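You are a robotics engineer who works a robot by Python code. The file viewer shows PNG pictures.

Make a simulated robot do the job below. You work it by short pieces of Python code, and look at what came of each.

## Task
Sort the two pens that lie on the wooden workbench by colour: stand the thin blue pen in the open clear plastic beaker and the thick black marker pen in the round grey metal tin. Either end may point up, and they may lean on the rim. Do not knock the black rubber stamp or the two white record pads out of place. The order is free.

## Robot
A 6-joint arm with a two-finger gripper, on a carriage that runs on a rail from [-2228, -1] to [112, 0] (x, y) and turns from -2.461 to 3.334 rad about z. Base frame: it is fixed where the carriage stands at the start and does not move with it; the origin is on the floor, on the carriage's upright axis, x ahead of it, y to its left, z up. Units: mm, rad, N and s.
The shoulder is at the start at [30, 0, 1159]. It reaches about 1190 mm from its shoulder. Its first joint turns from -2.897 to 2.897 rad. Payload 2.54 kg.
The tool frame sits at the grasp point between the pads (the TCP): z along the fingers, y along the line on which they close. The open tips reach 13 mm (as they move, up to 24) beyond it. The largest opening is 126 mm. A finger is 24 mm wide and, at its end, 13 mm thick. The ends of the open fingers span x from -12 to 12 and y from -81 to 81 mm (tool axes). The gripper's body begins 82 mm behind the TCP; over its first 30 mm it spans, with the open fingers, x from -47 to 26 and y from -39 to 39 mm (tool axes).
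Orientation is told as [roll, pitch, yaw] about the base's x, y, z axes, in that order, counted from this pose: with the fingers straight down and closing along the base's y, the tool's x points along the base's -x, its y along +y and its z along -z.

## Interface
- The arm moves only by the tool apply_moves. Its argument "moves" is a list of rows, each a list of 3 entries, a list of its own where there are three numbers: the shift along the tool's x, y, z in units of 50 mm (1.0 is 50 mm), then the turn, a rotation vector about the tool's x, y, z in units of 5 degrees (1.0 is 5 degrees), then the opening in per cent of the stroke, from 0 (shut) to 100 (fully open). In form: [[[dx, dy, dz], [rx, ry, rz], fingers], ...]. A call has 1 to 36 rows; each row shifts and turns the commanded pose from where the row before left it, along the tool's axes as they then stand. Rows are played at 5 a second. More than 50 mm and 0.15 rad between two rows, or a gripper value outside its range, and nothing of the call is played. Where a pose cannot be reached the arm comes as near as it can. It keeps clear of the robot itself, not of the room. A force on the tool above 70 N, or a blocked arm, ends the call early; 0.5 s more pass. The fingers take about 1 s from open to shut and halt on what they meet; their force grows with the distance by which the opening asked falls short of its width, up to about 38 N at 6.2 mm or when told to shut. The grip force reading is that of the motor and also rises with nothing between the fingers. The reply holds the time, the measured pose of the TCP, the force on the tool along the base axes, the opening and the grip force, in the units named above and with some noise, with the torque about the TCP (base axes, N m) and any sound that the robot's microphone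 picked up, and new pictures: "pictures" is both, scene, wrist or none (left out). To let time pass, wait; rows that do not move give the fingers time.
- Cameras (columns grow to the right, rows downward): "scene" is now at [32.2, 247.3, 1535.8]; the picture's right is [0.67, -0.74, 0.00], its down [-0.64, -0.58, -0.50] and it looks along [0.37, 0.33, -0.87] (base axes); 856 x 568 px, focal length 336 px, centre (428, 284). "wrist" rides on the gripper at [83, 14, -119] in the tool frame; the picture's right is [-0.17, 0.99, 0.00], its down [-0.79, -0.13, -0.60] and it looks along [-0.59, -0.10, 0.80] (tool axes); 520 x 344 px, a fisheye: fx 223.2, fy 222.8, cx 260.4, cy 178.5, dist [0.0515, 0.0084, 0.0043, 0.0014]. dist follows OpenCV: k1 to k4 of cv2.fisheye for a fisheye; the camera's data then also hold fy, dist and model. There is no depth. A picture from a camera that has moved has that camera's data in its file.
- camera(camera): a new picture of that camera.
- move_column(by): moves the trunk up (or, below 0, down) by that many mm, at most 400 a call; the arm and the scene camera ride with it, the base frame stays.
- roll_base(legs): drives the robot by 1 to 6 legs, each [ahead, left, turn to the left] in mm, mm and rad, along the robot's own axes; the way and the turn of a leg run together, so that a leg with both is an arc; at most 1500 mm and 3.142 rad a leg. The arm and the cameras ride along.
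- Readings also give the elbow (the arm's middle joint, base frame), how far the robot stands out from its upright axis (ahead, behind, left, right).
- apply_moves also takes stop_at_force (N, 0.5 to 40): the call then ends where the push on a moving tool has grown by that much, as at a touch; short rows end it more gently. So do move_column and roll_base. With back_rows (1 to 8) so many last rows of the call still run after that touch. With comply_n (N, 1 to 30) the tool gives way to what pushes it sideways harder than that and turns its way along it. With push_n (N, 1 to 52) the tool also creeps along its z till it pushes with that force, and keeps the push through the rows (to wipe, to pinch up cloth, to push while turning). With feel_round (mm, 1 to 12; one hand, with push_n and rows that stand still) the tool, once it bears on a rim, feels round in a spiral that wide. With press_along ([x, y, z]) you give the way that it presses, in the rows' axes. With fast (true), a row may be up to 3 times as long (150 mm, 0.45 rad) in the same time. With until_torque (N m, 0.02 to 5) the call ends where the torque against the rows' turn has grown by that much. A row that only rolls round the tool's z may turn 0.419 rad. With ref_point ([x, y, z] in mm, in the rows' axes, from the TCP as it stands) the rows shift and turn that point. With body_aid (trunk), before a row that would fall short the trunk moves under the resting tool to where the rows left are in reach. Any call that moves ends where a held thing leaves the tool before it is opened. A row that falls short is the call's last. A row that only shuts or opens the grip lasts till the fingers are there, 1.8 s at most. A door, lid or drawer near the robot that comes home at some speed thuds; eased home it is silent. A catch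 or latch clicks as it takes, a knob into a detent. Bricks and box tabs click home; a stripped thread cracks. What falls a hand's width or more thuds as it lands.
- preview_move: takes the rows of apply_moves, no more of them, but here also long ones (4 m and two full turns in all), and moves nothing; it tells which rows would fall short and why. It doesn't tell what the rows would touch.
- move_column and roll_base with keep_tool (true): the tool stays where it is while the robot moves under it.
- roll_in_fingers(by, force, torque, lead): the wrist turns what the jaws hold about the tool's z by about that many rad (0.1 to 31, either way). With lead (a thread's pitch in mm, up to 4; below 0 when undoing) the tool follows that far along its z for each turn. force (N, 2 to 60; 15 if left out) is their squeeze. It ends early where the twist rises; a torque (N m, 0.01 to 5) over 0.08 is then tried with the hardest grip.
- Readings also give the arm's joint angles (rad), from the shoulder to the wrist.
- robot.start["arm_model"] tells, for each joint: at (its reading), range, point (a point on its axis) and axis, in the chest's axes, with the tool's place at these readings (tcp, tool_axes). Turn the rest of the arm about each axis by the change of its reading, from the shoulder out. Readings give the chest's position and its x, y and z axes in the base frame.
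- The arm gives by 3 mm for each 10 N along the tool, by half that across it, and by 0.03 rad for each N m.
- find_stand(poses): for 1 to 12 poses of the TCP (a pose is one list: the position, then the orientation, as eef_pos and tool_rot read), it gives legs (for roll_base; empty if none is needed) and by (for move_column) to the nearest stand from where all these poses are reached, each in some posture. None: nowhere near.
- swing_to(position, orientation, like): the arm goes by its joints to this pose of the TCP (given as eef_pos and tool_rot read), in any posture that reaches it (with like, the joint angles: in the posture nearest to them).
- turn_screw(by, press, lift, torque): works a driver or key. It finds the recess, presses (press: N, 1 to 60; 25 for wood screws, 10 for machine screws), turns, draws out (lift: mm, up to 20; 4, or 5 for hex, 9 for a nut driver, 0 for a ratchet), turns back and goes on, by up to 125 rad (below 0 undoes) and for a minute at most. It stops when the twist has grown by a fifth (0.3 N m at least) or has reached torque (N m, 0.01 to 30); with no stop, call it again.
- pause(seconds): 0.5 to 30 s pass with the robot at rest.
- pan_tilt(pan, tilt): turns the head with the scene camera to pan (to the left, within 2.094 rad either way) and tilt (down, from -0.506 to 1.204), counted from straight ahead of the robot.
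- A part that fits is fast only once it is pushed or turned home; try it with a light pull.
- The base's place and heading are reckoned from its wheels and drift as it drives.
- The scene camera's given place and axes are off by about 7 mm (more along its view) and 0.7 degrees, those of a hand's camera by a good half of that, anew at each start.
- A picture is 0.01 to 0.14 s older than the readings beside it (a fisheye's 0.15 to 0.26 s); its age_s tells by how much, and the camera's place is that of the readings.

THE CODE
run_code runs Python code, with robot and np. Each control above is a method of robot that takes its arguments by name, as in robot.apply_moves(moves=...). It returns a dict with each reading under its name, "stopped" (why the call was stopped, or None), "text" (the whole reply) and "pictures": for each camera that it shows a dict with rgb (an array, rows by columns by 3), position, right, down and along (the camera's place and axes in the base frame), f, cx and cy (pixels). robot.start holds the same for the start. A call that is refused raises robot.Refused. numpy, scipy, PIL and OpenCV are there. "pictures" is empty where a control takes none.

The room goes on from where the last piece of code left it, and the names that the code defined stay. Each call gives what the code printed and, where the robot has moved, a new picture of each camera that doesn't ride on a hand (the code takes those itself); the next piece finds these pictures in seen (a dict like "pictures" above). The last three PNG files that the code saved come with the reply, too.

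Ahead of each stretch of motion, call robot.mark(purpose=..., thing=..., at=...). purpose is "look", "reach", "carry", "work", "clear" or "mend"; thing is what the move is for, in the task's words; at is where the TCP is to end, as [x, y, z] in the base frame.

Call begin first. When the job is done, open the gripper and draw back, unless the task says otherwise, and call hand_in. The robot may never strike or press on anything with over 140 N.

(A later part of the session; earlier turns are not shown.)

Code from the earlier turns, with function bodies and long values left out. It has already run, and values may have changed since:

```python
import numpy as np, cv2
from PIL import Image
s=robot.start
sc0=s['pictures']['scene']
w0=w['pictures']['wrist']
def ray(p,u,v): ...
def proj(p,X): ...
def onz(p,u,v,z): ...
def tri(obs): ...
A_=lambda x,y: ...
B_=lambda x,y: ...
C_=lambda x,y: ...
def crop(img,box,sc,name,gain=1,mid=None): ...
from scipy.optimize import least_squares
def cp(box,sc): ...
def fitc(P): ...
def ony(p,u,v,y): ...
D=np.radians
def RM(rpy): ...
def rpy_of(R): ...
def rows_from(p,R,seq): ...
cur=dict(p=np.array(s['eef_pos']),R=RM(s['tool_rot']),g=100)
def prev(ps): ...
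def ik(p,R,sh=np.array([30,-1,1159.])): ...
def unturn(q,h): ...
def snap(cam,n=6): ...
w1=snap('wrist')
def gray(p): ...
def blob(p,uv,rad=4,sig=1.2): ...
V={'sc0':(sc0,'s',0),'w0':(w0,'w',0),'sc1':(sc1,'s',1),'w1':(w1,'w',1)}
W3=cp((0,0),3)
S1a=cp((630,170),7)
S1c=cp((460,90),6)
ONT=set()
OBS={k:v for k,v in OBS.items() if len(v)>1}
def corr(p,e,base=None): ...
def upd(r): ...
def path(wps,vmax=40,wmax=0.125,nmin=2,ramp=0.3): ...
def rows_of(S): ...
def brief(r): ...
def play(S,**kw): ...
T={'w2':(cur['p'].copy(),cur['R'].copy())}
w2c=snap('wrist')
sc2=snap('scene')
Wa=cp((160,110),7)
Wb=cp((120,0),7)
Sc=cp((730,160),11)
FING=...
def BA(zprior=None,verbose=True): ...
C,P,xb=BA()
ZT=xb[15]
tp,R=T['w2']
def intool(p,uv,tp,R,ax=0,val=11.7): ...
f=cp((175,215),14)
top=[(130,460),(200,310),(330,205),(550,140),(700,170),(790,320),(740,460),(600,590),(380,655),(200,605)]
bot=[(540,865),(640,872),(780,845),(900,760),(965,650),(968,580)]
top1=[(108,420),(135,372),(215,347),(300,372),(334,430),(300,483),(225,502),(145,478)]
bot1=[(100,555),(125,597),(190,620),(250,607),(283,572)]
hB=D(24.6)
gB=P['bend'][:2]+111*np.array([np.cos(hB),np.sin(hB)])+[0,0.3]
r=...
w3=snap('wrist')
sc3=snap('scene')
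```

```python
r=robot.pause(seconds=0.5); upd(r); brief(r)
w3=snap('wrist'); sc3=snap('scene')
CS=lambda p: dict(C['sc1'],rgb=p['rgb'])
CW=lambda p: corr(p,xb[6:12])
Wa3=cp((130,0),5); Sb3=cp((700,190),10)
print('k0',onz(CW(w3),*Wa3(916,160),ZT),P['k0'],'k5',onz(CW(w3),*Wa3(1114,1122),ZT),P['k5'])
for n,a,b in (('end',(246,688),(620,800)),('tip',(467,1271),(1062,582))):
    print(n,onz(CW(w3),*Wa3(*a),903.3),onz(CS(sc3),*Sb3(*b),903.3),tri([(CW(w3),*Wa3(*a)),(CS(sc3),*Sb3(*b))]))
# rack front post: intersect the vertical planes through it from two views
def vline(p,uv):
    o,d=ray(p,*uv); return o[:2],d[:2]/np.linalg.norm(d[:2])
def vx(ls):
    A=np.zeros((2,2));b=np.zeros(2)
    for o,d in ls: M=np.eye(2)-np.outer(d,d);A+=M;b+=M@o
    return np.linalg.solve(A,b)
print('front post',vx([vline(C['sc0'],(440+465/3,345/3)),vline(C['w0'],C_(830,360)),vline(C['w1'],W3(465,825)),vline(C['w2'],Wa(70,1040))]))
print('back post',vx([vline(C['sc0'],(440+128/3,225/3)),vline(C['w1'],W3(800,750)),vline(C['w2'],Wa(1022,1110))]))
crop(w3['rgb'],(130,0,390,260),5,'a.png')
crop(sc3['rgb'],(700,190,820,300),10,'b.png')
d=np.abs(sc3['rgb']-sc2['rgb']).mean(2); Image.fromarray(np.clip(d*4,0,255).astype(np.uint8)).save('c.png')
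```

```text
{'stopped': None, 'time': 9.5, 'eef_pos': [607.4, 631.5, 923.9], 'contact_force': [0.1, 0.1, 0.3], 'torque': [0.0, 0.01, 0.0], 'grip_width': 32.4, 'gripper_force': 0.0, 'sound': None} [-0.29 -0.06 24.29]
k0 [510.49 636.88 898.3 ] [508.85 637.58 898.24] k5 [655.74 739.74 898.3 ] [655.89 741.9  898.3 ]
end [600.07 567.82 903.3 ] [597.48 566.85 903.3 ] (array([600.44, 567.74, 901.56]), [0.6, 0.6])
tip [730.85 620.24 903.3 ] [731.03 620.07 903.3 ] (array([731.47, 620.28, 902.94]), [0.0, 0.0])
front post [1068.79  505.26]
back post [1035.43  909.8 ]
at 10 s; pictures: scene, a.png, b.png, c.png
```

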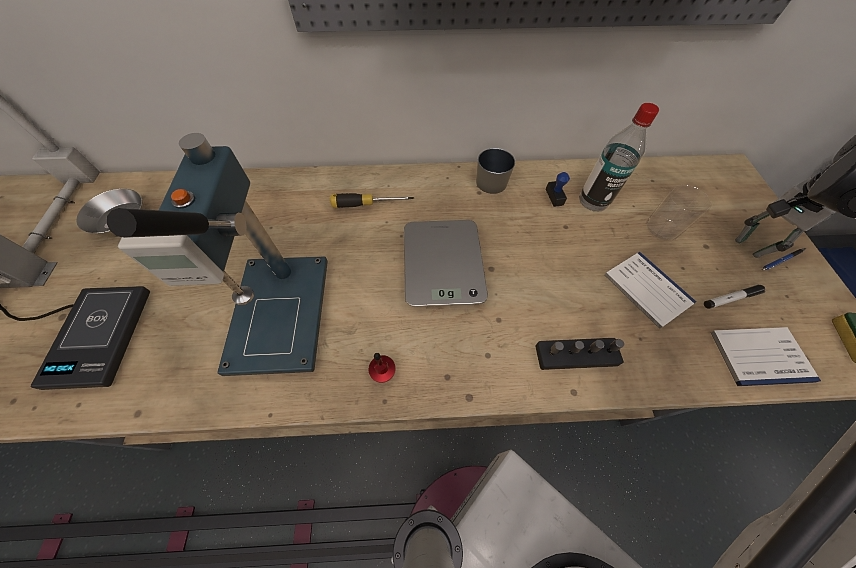

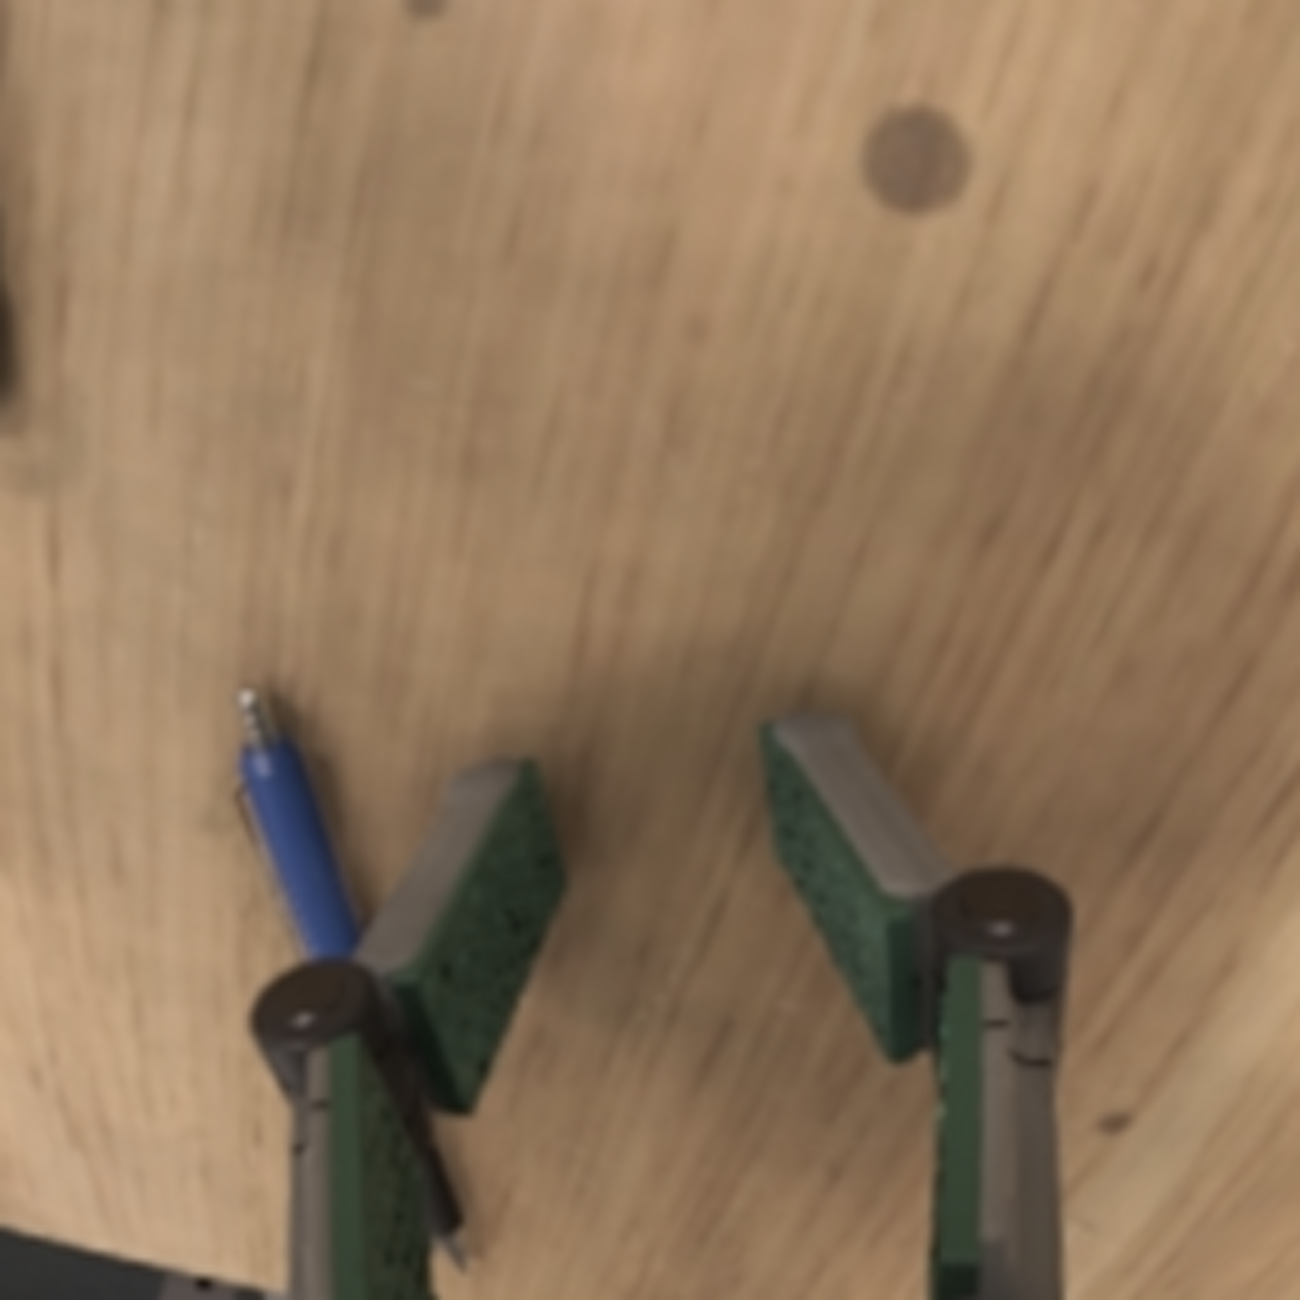

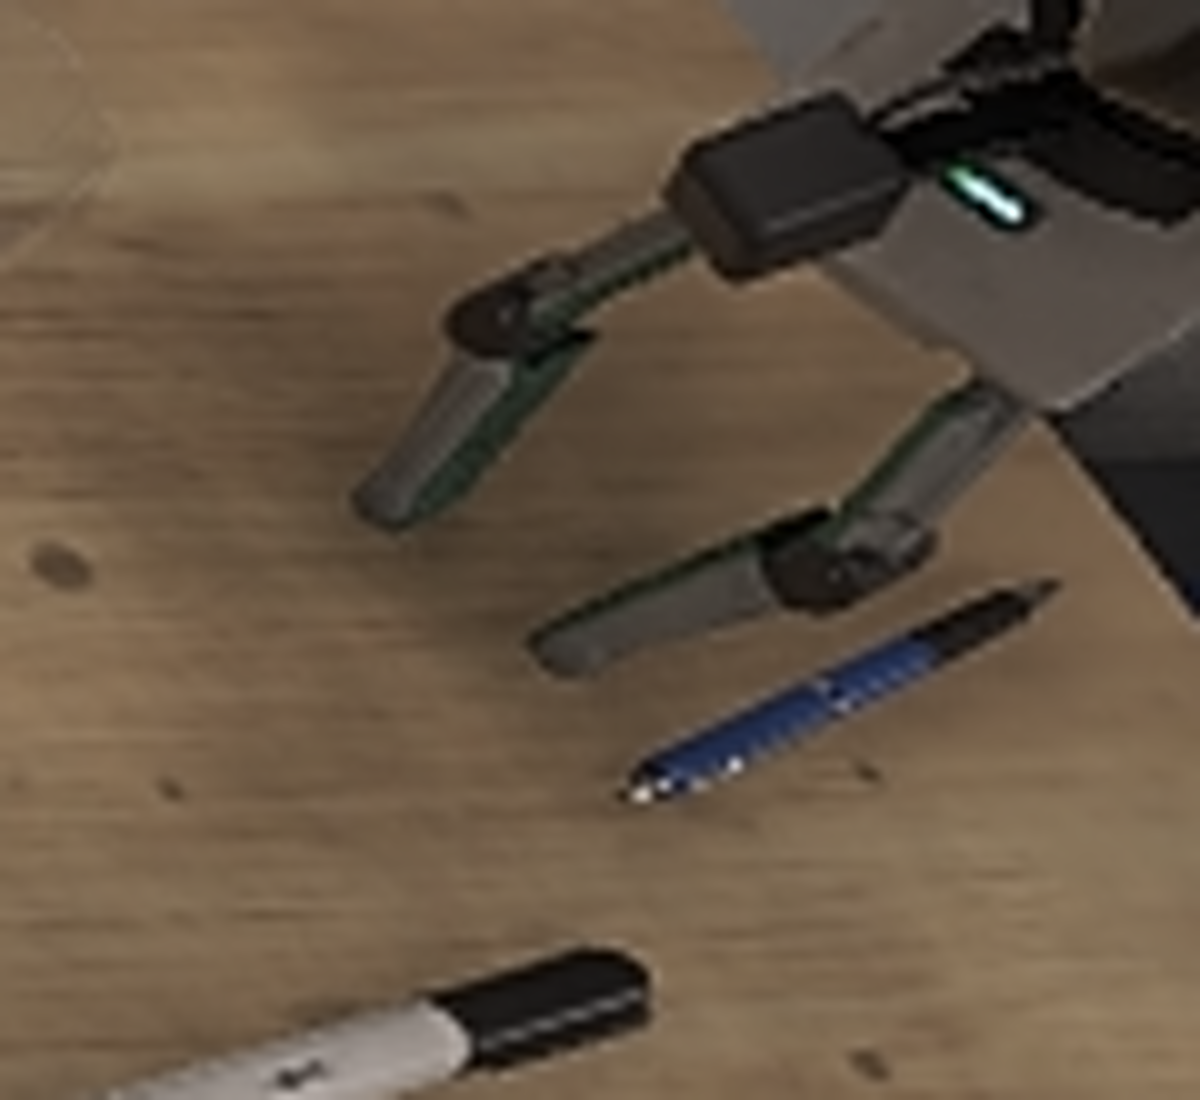

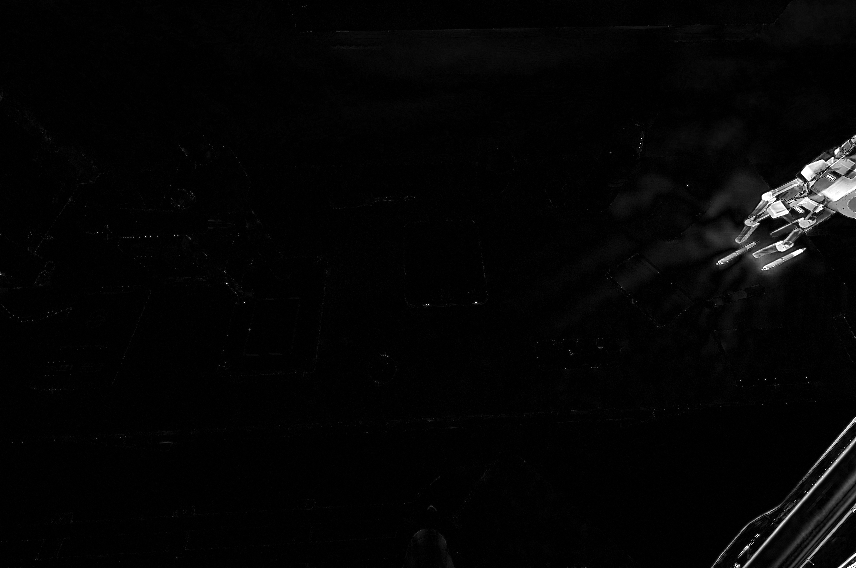

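```python
hB=np.arctan2(620.5-567.8,731-599.5); gB=np.array([599.5,567.8])+111*np.array([np.cos(hB),np.sin(hB)]); print(gB,np.degrees(hB))
robot.mark(purpose='mend',thing='thin blue pen',at=[float(gB[0]),float(gB[1]),924.5])
S=path([[613,630,946,0,0,D(24),26],[655,620,962,0,0,D(23),28],[gB[0]-2,gB[1]+0.5,946,0,0,hB,28],[gB[0],gB[1],925,0,0,hB,28]],vmax=20)
print(S[:,:3])
r=play(S)
r=robot.pause(seconds=0.5); upd(r); brief(r)
w4=snap('wrist'); sc4=snap('scene')
crop(w4['rgb'],(130,0,390,260),5,'a.png')
crop(sc4['rgb'],(736,190,856,300),10,'b.png')
```

```text
[702.53 609.09] 21.838960784889945
[[607.62 631.42 927.69]
 [609.83 630.82 938.82]
 [620.54 628.14 952.36]
 [637.67 624.06 959.31]
 [655.9  619.79 961.99]
 [674.21 615.59 959.49]
 [691.77 611.6  953.59]
 [701.62 609.32 940.14]
 [702.48 609.11 928.8 ]
 [702.53 609.09 925.  ]]
10 rows
time: 12.0
eef_pos: [703.5, 609.8, 923.8]
tool_rot: [0.008, 0.0, 0.38]
contact_force: [0.0, -0.2, -0.7]
torque: [0.01, -0.01, 0.0]
grip_width: 32.4
gripper_force: 0.0
joint angles: [0.077, 1.204, 0.0, 1.963, 0.009, 1.567, 0.33]
elbow: [337.6, 293.5, 1319.1]
joints allow a turn about the tool's z of: [2.618, -3.316]
trunk travel left (down, up): [-379.0, 111.0]
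robot x, y, heading: [2.6, 0.1, 0.786]
stands out: [976.0, 1828.0, 1833.0, 334.0]
chest position: [0.1, -1.0, 1159.0]
chest axes: [[0.7058, 0.7084, 0.0], [-0.7084, 0.7058, 0.0], [0.0, 0.0, 1.0]]
head pan, tilt: [0.735, 1.051]
{'stopped': None, 'time': 12.5, 'eef_pos': [703.5, 609.8, 923.7], 'contact_force': [0.0, -0.4, -0.2], 'torque': [0.02, -0.02, -0.05], 'grip_width': 32.4, 'gripper_force': 0.0, 'sound': None} [ 0.46  0.   21.77]
at 12 s; pictures: scene, a.png, b.png
```

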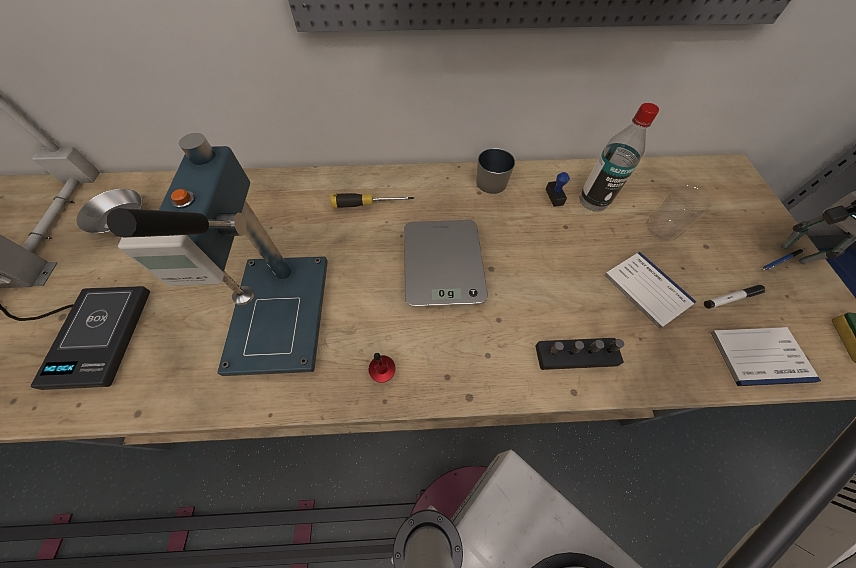

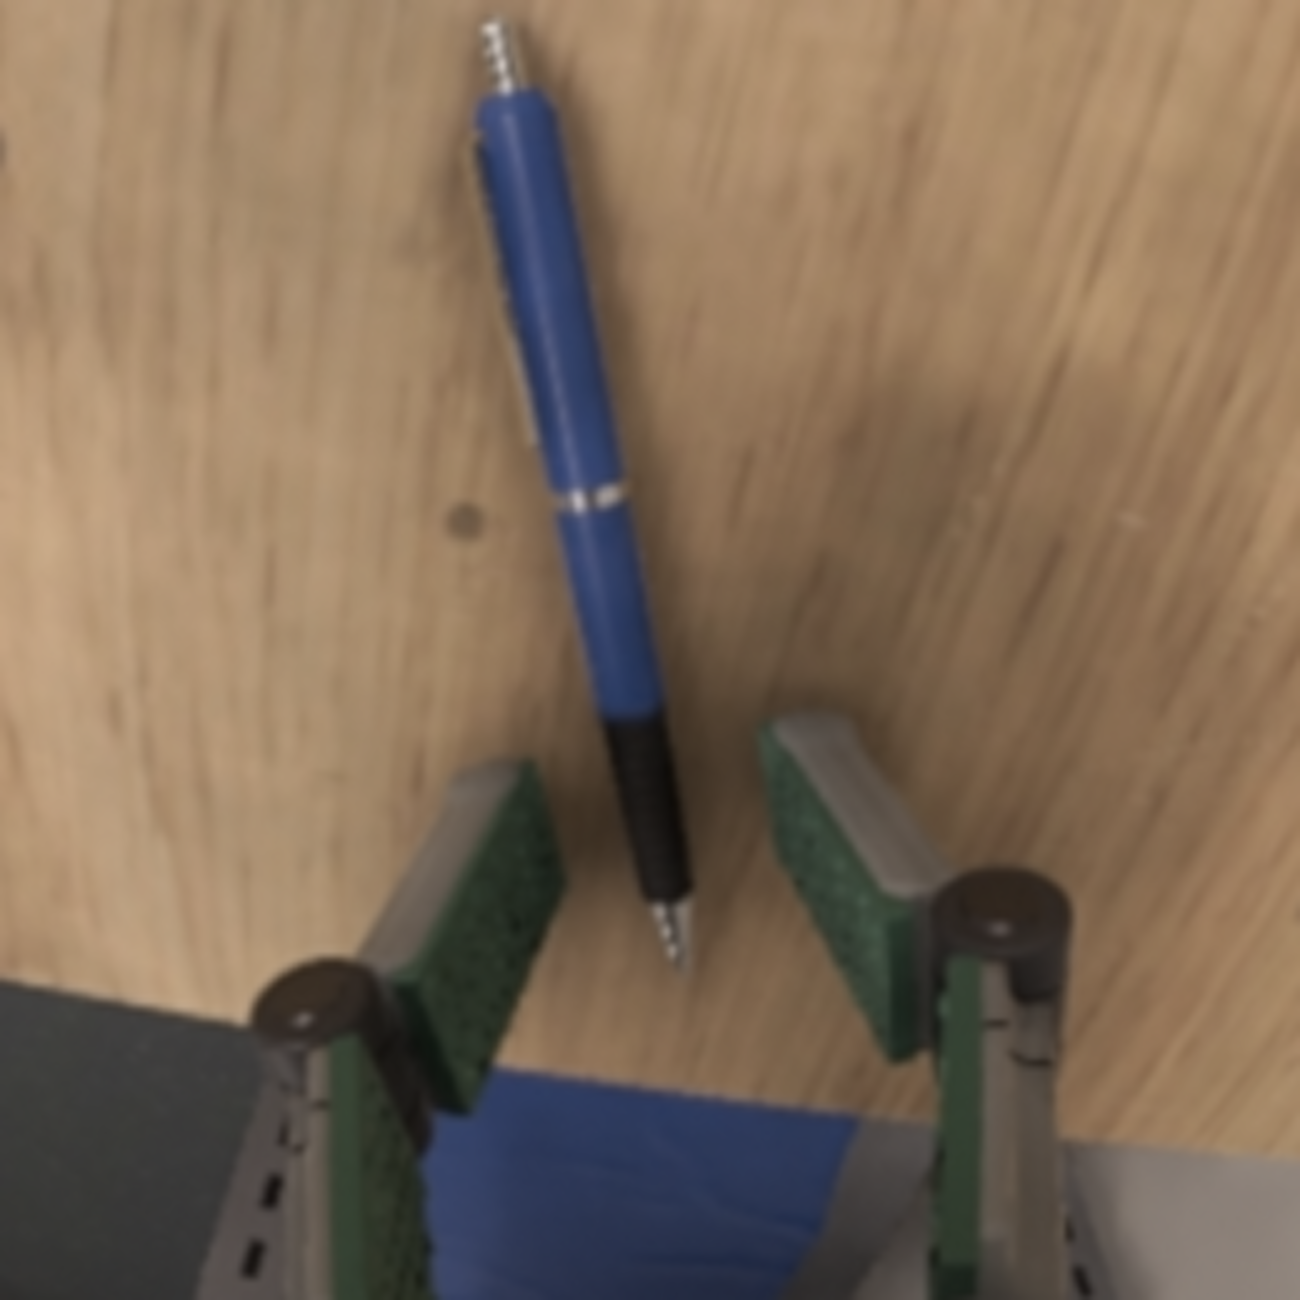

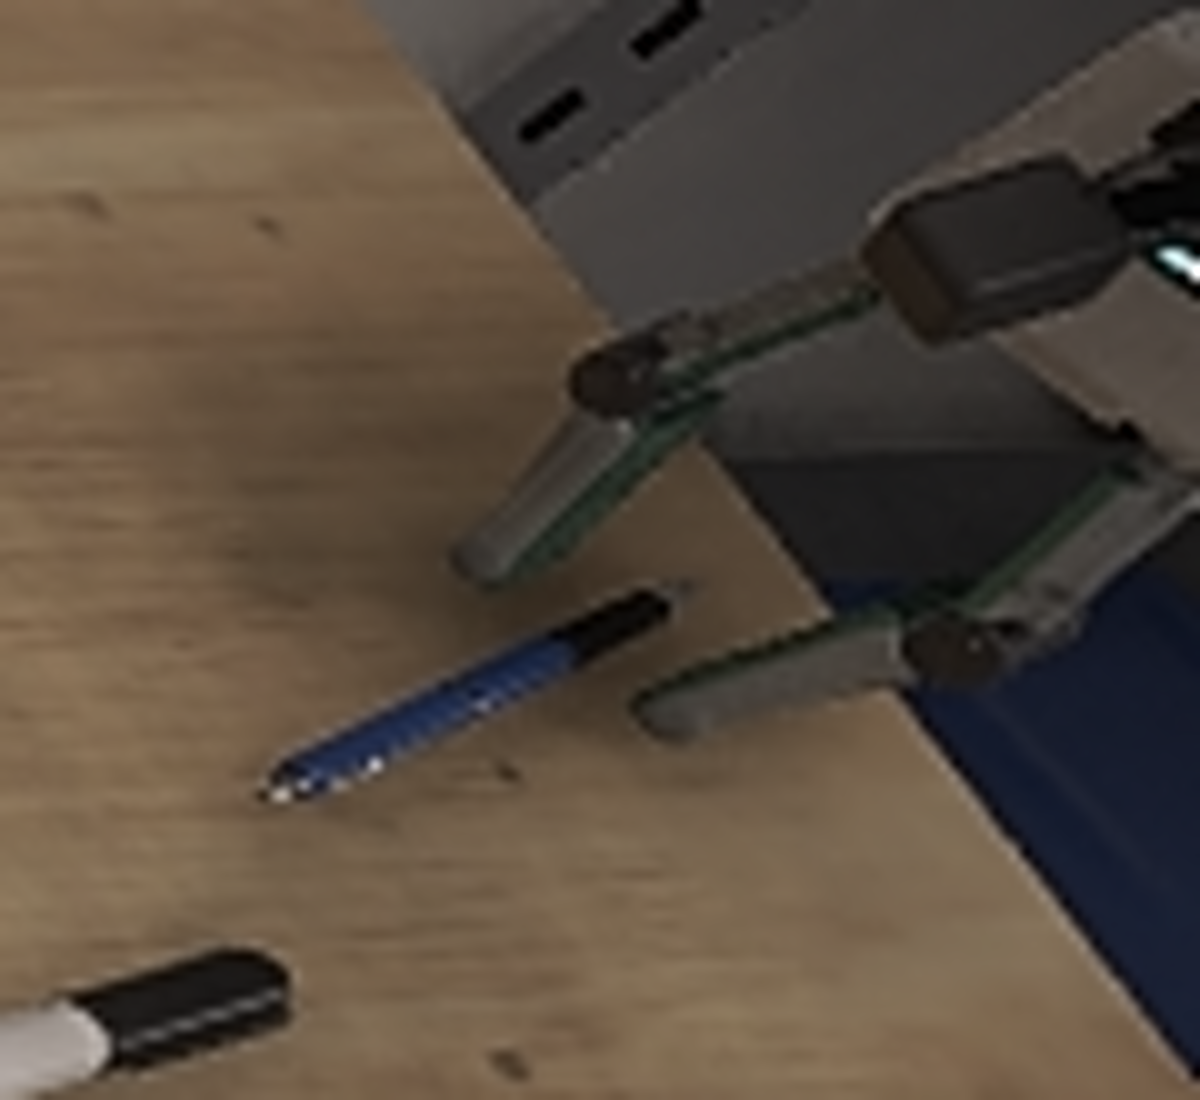

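```python
robot.mark(purpose='reach',thing='thin blue pen',at=[702,608,922.5])
rows=[[[0.02,-0.012,0.008],[0,0,0],18],[[0.015,-0.01,0.008],[0,0,0],11],[[0,0,0.009],[0,0,0],5],[[0,0,0],[0,0,0],0],[[0,0,0],[0,0,0],0]]
r=robot.apply_moves(moves=rows); upd(r); cur['g']=0; print(r['text'])
w5=snap('wrist'); sc5=snap('scene')
crop(w5['rgb'],(130,0,390,260),5,'a.png')
crop(sc5['rgb'],(736,190,856,300),10,'b.png')
```

```text
time: 13.9
eef_pos: [700.5, 608.9, 925.0]
tool_rot: [0.008, 0.0, 0.38]
contact_force: [-1.0, 1.2, 2.0]
mean force: [-0.06, 0.29, 2.45]
torque: [-0.01, 0.02, 0.02]
grip_width: 7.8
gripper_force: 36.7
joint angles: [0.077, 1.201, 0.0, 1.97, 0.009, 1.567, 0.33]
elbow: [335.5, 293.6, 1320.4]
joints allow a turn about the tool's z of: [2.618, -3.316]
trunk travel left (down, up): [-379.0, 111.0]
robot x, y, heading: [2.6, 0.1, 0.786]
stands out: [974.0, 1828.0, 1833.0, 334.0]
chest position: [-0.0, -1.1, 1159.0]
chest axes: [[0.7058, 0.7084, 0.0001], [-0.7084, 0.7058, 0.0], [-0.0001, -0.0001, 1.0]]
head pan, tilt: [0.735, 1.051]
at 14 s; pictures: scene, a.png, b.png
```

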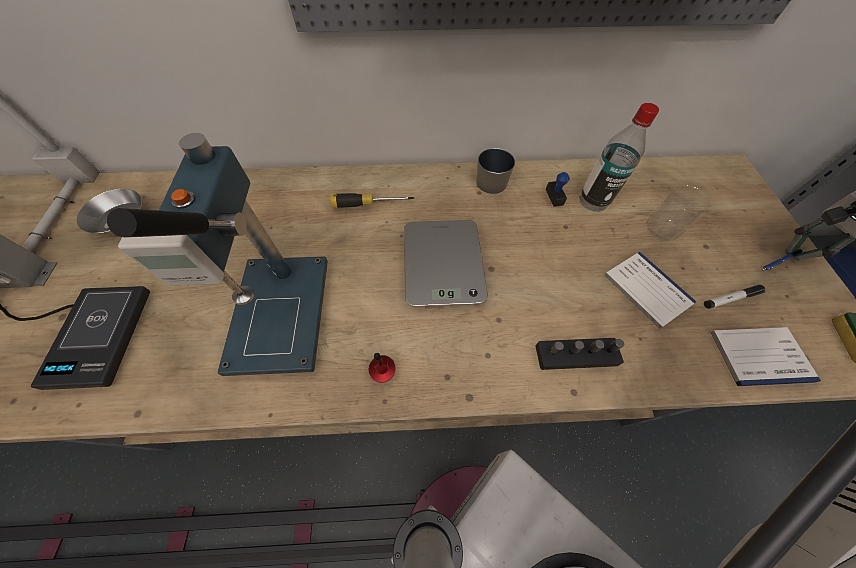

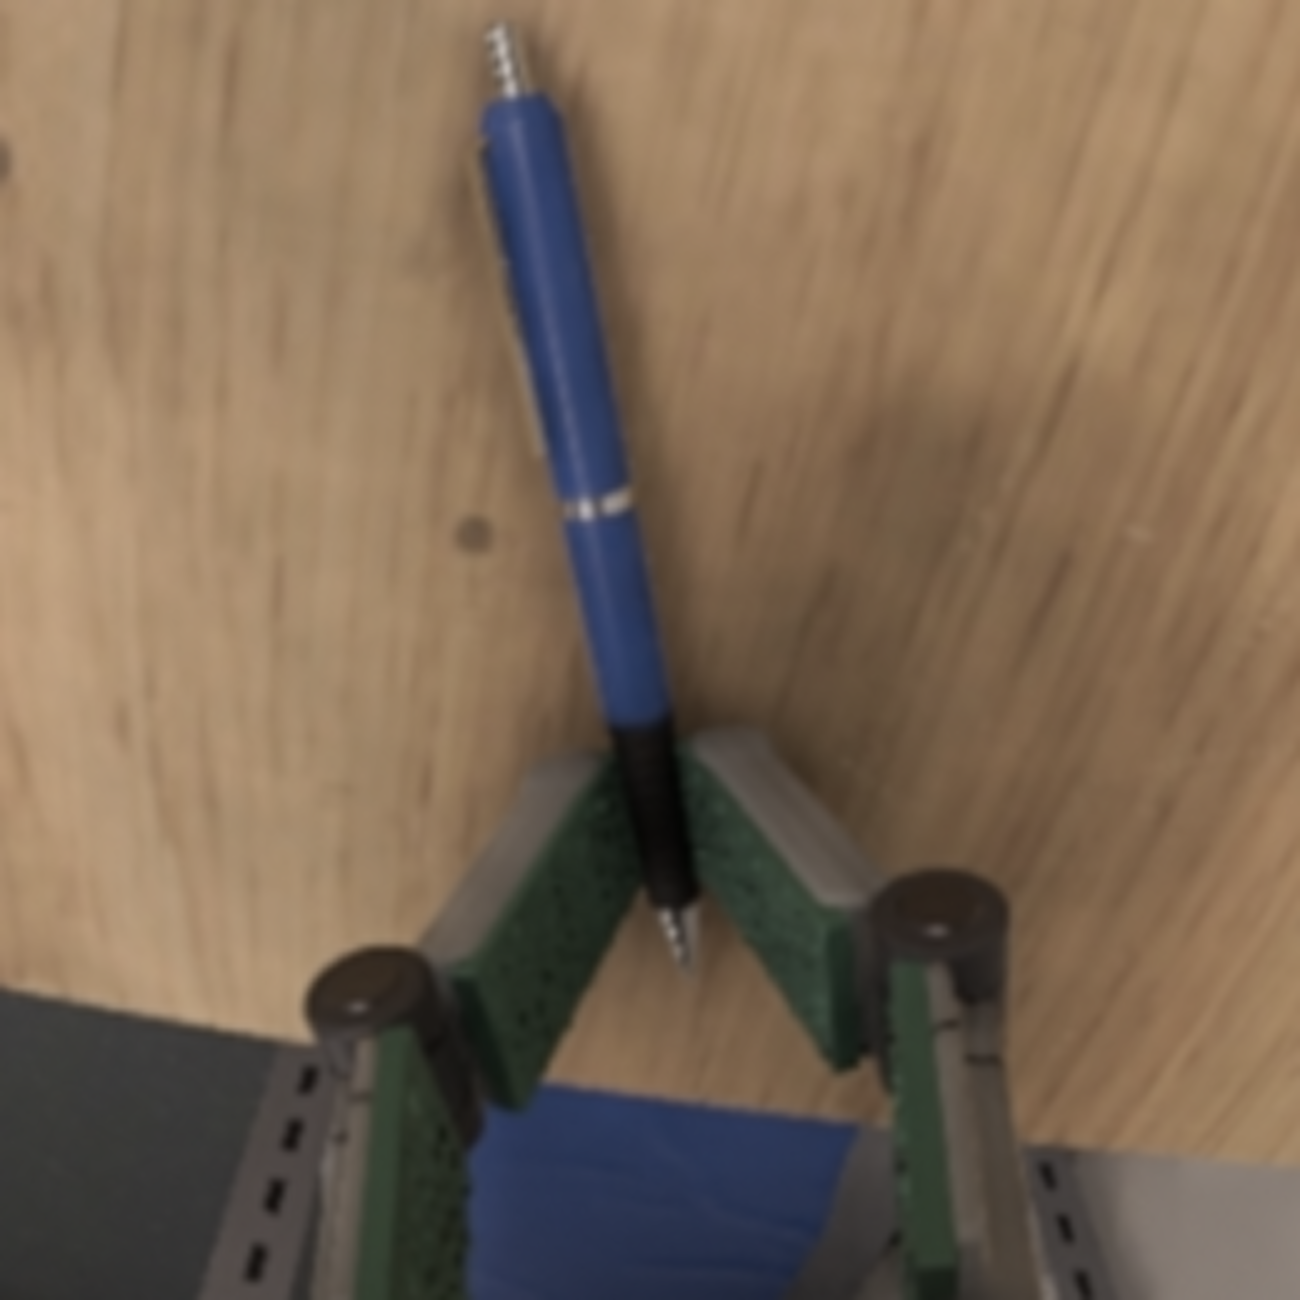

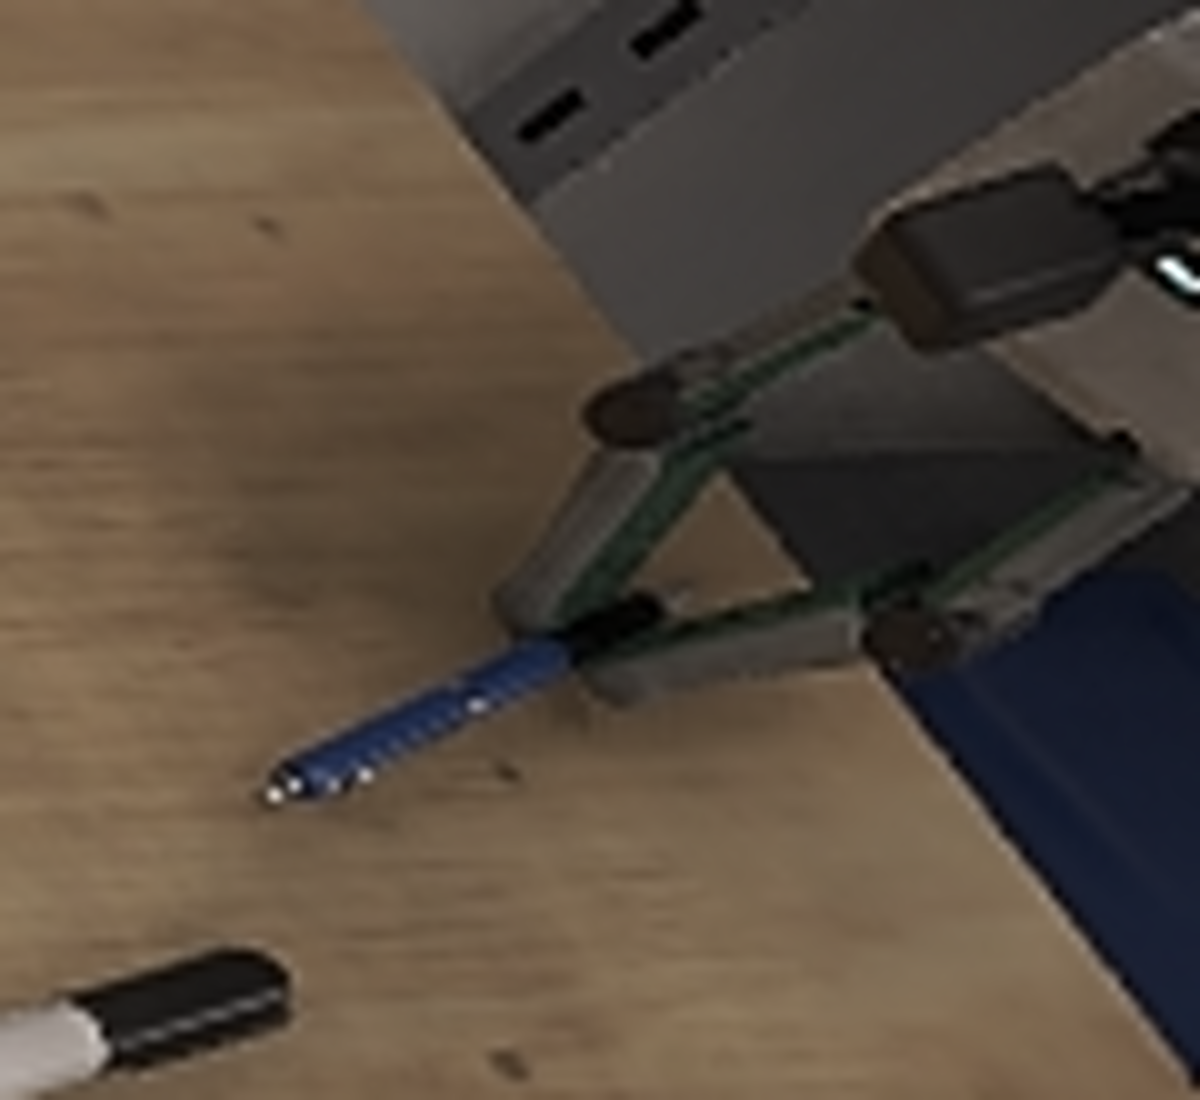

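```python
BK=np.array([431,696.5]); TIN=np.array([44.5,864.5]); ZT=899.0
def pose_for(foot_t,c,u,z,pitch,h,g,v=0):
    R=RM([0,pitch,h]); F=np.array([c[0]+u*np.cos(h)-v*np.sin(h),c[1]+u*np.sin(h)+v*np.cos(h),z])
    return [*(F-R@foot_t),0,pitch,h,g]
fB=np.array([109,0,21.]); hP=D(58)
pre=pose_for(fB,BK,8,1018,D(-65),hP,0); print(np.array(pre))
S=path([[697,608,975,0,D(-3),D(22.5),0],[600,655,1105,0,D(-35),D(38),0],pre],vmax=35,wmax=0.11)
for q in S:
    R=RM(q[3:6]); F=q[:3]+R@fB; print(q[:3],F,round(np.linalg.norm(F[:2]-BK)))
ok=all((q[:3]+RM(q[3:6])@fB)[2]>1012 or np.linalg.norm((q[:3]+RM(q[3:6])@fB)[:2]-BK)>80 for q in S)
if ok:
    robot.mark(purpose='carry',thing='thin blue pen',at=[float(v) for v in pose_for(fB,BK,-23,904,D(-65),hP,0)[:3]])
    r=play(S)
    r=robot.pause(seconds=0.5); upd(r); brief(r)
    w6=snap('wrist'); sc6=snap('scene'); T['w6']=(cur['p'].copy(),cur['R'].copy())
    crop(w6['rgb'],(0,0,520,344),3,'a.png')
    crop(sc6['rgb'],(630,80,800,250),7,'b.png')
```

```text
[ 449.56  726.21 1125.66    0.     -1.13    1.01    0.  ]
[700.42 608.6  931.78] [599.25 568.29 910.28] 212
[699.37 608.1  952.1 ] [598.76 567.48 928.67] 212
[695.45 608.25 984.06] [596.55 566.68 955.57] 210
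[ 684.73  612.55 1015.86] [589.66 568.92 978.71] 204
[ 669.39  619.99 1043.49] [579.95 574.07 996.44] 193
[ 652.71  628.46 1065.64] [ 569.82  580.86 1009.2 ] 181
[ 635.09  637.48 1083.6 ] [ 559.48  589.04 1018.35] 167
[ 616.55  646.87 1097.41] [ 548.77  598.5  1024.01] 153
[ 596.79  656.54 1105.95] [ 537.23  609.21 1025.11] 137
[ 575.18  666.87 1111.64] [ 524.05  621.53 1024.16] 119
[ 551.68  678.04 1116.57] [ 509.    635.65 1023.27] 99
[ 526.46  689.98 1120.58] [ 492.03  651.52 1022.31] 76
[ 499.69  702.61 1123.53] [ 473.12  669.04 1021.11] 50
[ 472.96  715.2  1125.2 ] [ 453.32  687.1  1019.63] 24
[ 455.48  723.43 1125.63] [ 439.88  699.16 1018.44] 9
[ 449.56  726.21 1125.66] [ 435.24  703.28 1018.  ] 8
16 rows
time: 17.8
eef_pos: [450.3, 723.6, 1124.2]
tool_rot: [-0.008, -1.133, 1.022]
contact_force: [0.7, -0.7, 0.9]
torque: [0.0, 0.0, 0.0]
grip_width: 7.8
gripper_force: 37.0
joint angles: [-0.239, 0.565, 0.0, 2.426, -0.03, 0.44, 0.03]
elbow: [146.1, 224.6, 1535.7]
joints allow a turn about the tool's z of: [2.967, -2.967]
trunk travel left (down, up): [-379.0, 111.0]
robot x, y, heading: [2.6, 0.1, 0.786]
stands out: [861.0, 1828.0, 1833.0, 334.0]
chest position: [0.1, -1.1, 1159.0]
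chest axes: [[0.7058, 0.7084, 0.0001], [-0.7084, 0.7058, 0.0001], [0.0, -0.0001, 1.0]]
head pan, tilt: [0.735, 1.051]
{'stopped': None, 'time': 18.3, 'eef_pos': [449.6, 725.3, 1123.6], 'contact_force': [0.7, 1.4, -0.8], 'torque': [-0.01, 0.06, 0.02], 'grip_width': 7.8, 'gripper_force': 37.2, 'sound': None} [ -0.4  -64.74  58.38]
at 18 s; pictures: scene, a.png, b.png
```

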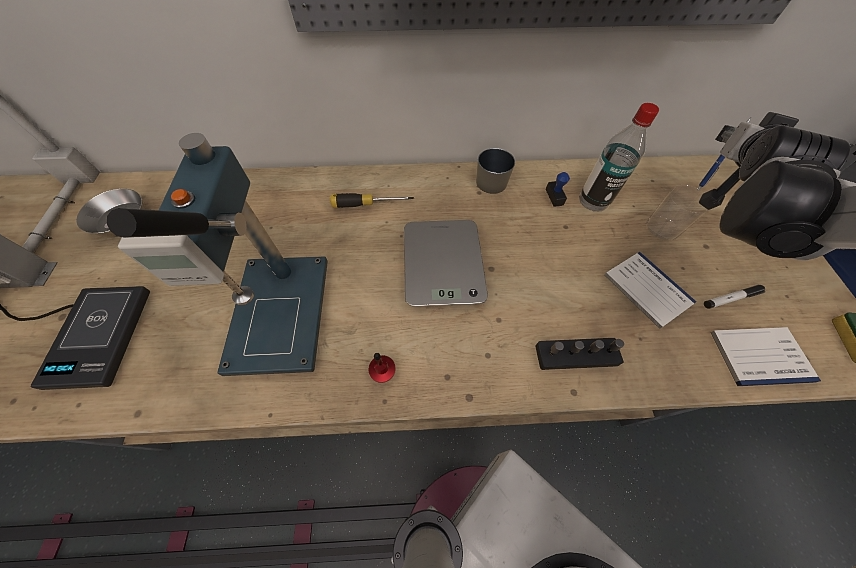

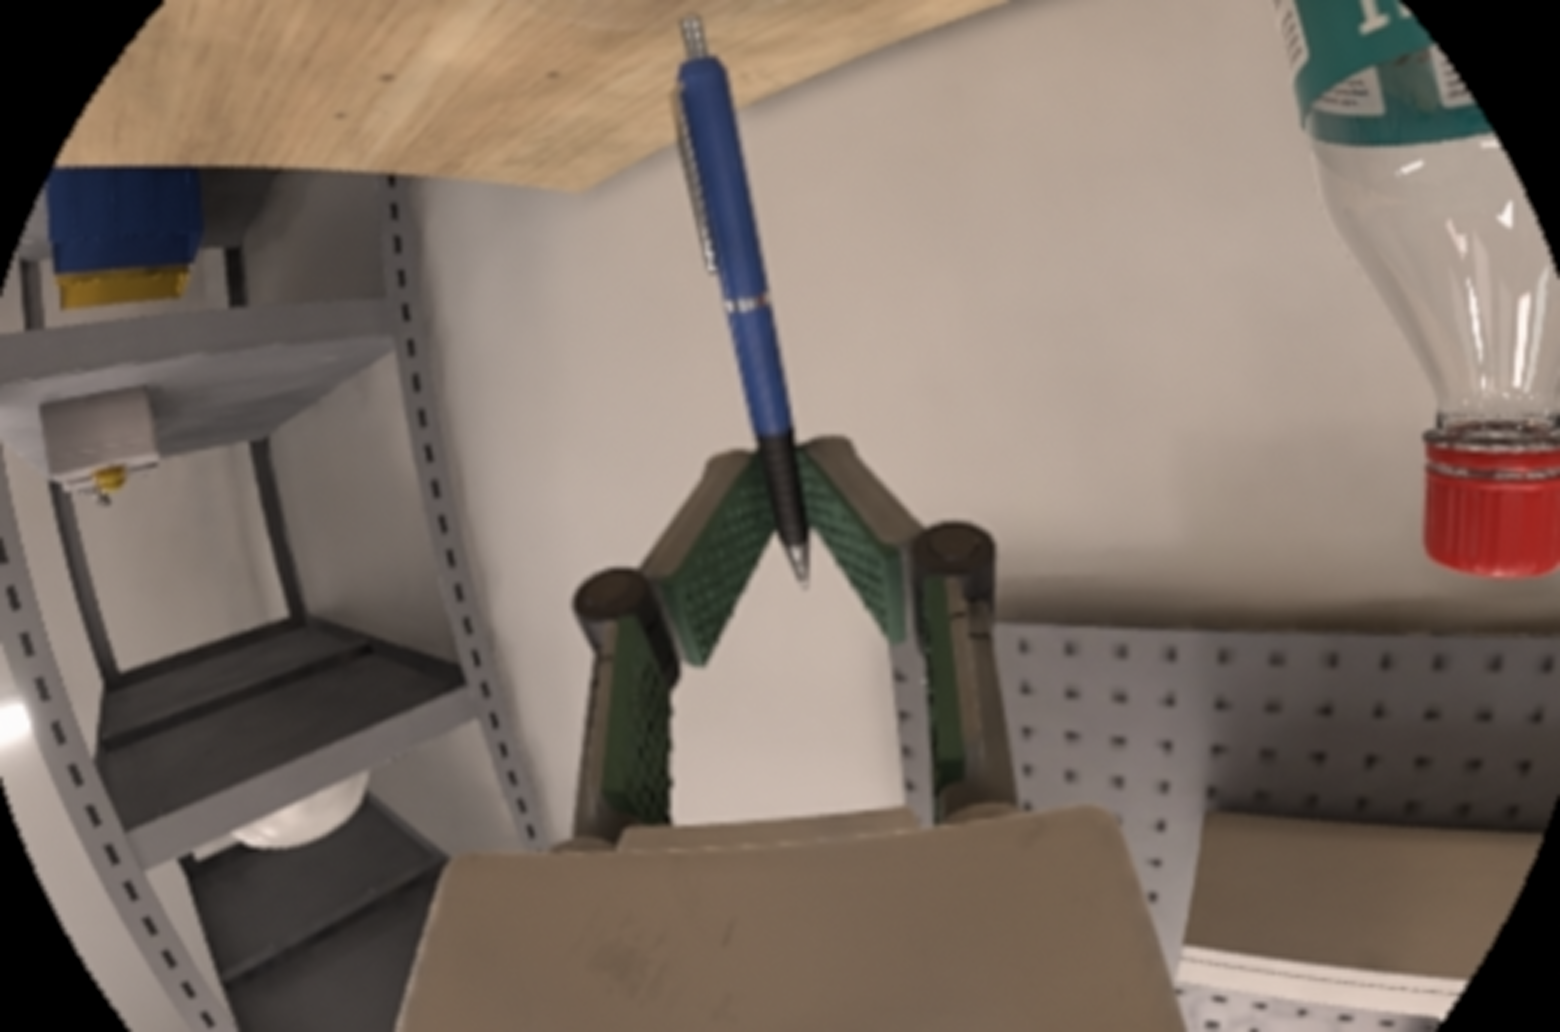

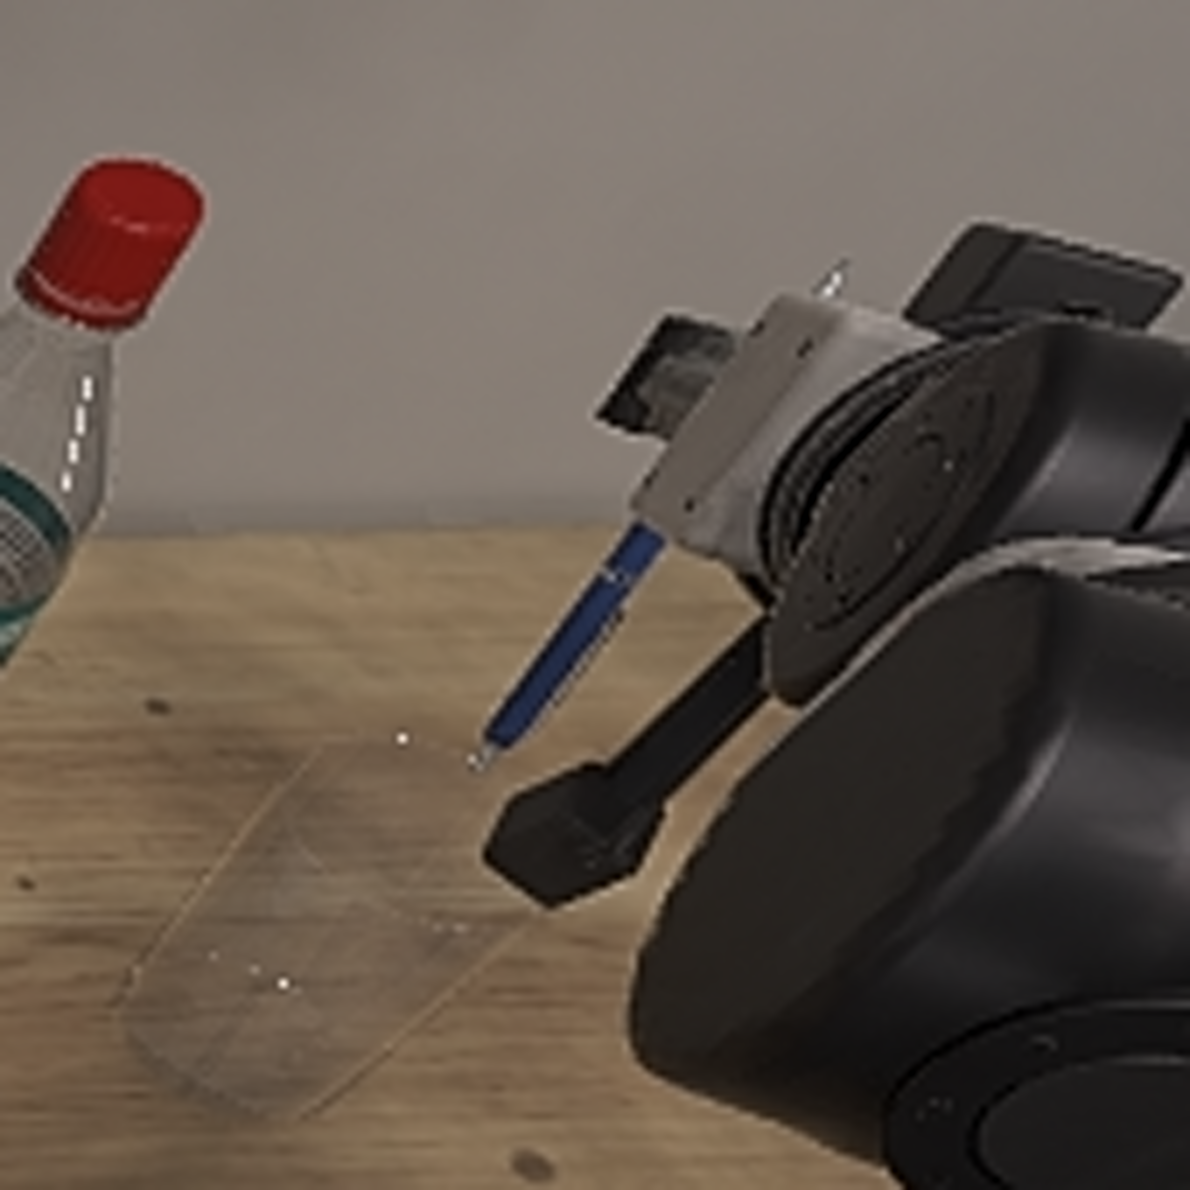

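```python
Sb6=cp((630,80),7)
Ft,e=tri([(CW(w6),*W3(691,15)),(CS(sc6),*Sb6(475,770))]); Tp,e2=tri([(CW(w6),*W3(806,589)),(CS(sc6),*Sb6(848,260))])
print(Ft,e,cur['R'].T@(Ft-cur['p']),Tp,e2,cur['R'].T@(Tp-cur['p']),np.linalg.norm(Ft-Tp))
if np.linalg.norm(cur['R'].T@(Ft-cur['p'])-fB)<6:
    r=play(path([pose_for(fB,BK,-12,945,D(-65),hP,0),pose_for(fB,BK,-21,907,D(-65),hP,0)],vmax=16))
    r=robot.pause(seconds=0.5); upd(r); brief(r); print(cur['p']+cur['R']@fB)
    w7=snap('wrist'); sc7=snap('scene')
    crop(w7['rgb'],(0,0,520,344),3,'a.png')
    crop(sc7['rgb'],(620,150,740,270),10,'b.png')
```

```text
[ 434.62  700.63 1017.13] [1.6, 1.6] [108.61  -0.04  19.33] [ 465.94  751.52 1144.08] [0.1, 0.1] [-31.7   -0.03  19.21] 140.30745921197845
10 rows
time: 20.8
eef_pos: [435.5, 699.8, 1015.1]
tool_rot: [0.007, -1.134, 1.008]
contact_force: [0.4, 0.5, -0.4]
torque: [-0.02, 0.01, 0.02]
grip_width: 7.8
gripper_force: 36.6
joint angles: [-0.241, 0.745, 0.0, 2.693, -0.024, 0.436, 0.031]
elbow: [179.7, 281.3, 1486.9]
joints allow a turn about the tool's z of: [2.967, -2.967]
trunk travel left (down, up): [-379.0, 111.0]
robot x, y, heading: [2.6, 0.1, 0.786]
stands out: [833.0, 1828.0, 1833.0, 334.0]
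chest position: [0.1, -1.0, 1159.0]
chest axes: [[0.7058, 0.7084, 0.0], [-0.7084, 0.7058, 0.0], [0.0, 0.0, 1.0]]
head pan, tilt: [0.735, 1.051]
{'stopped': None, 'time': 21.3, 'eef_pos': [434.7, 702.1, 1014.0], 'contact_force': [0.7, -1.0, -0.7], 'torque': [-0.01, 0.01, 0.0], 'grip_width': 7.8, 'gripper_force': 36.3, 'sound': None} [  0.4  -64.97  57.75]
[420.13 679.27 906.35]
at 21 s; pictures: scene, a.png, b.png
```

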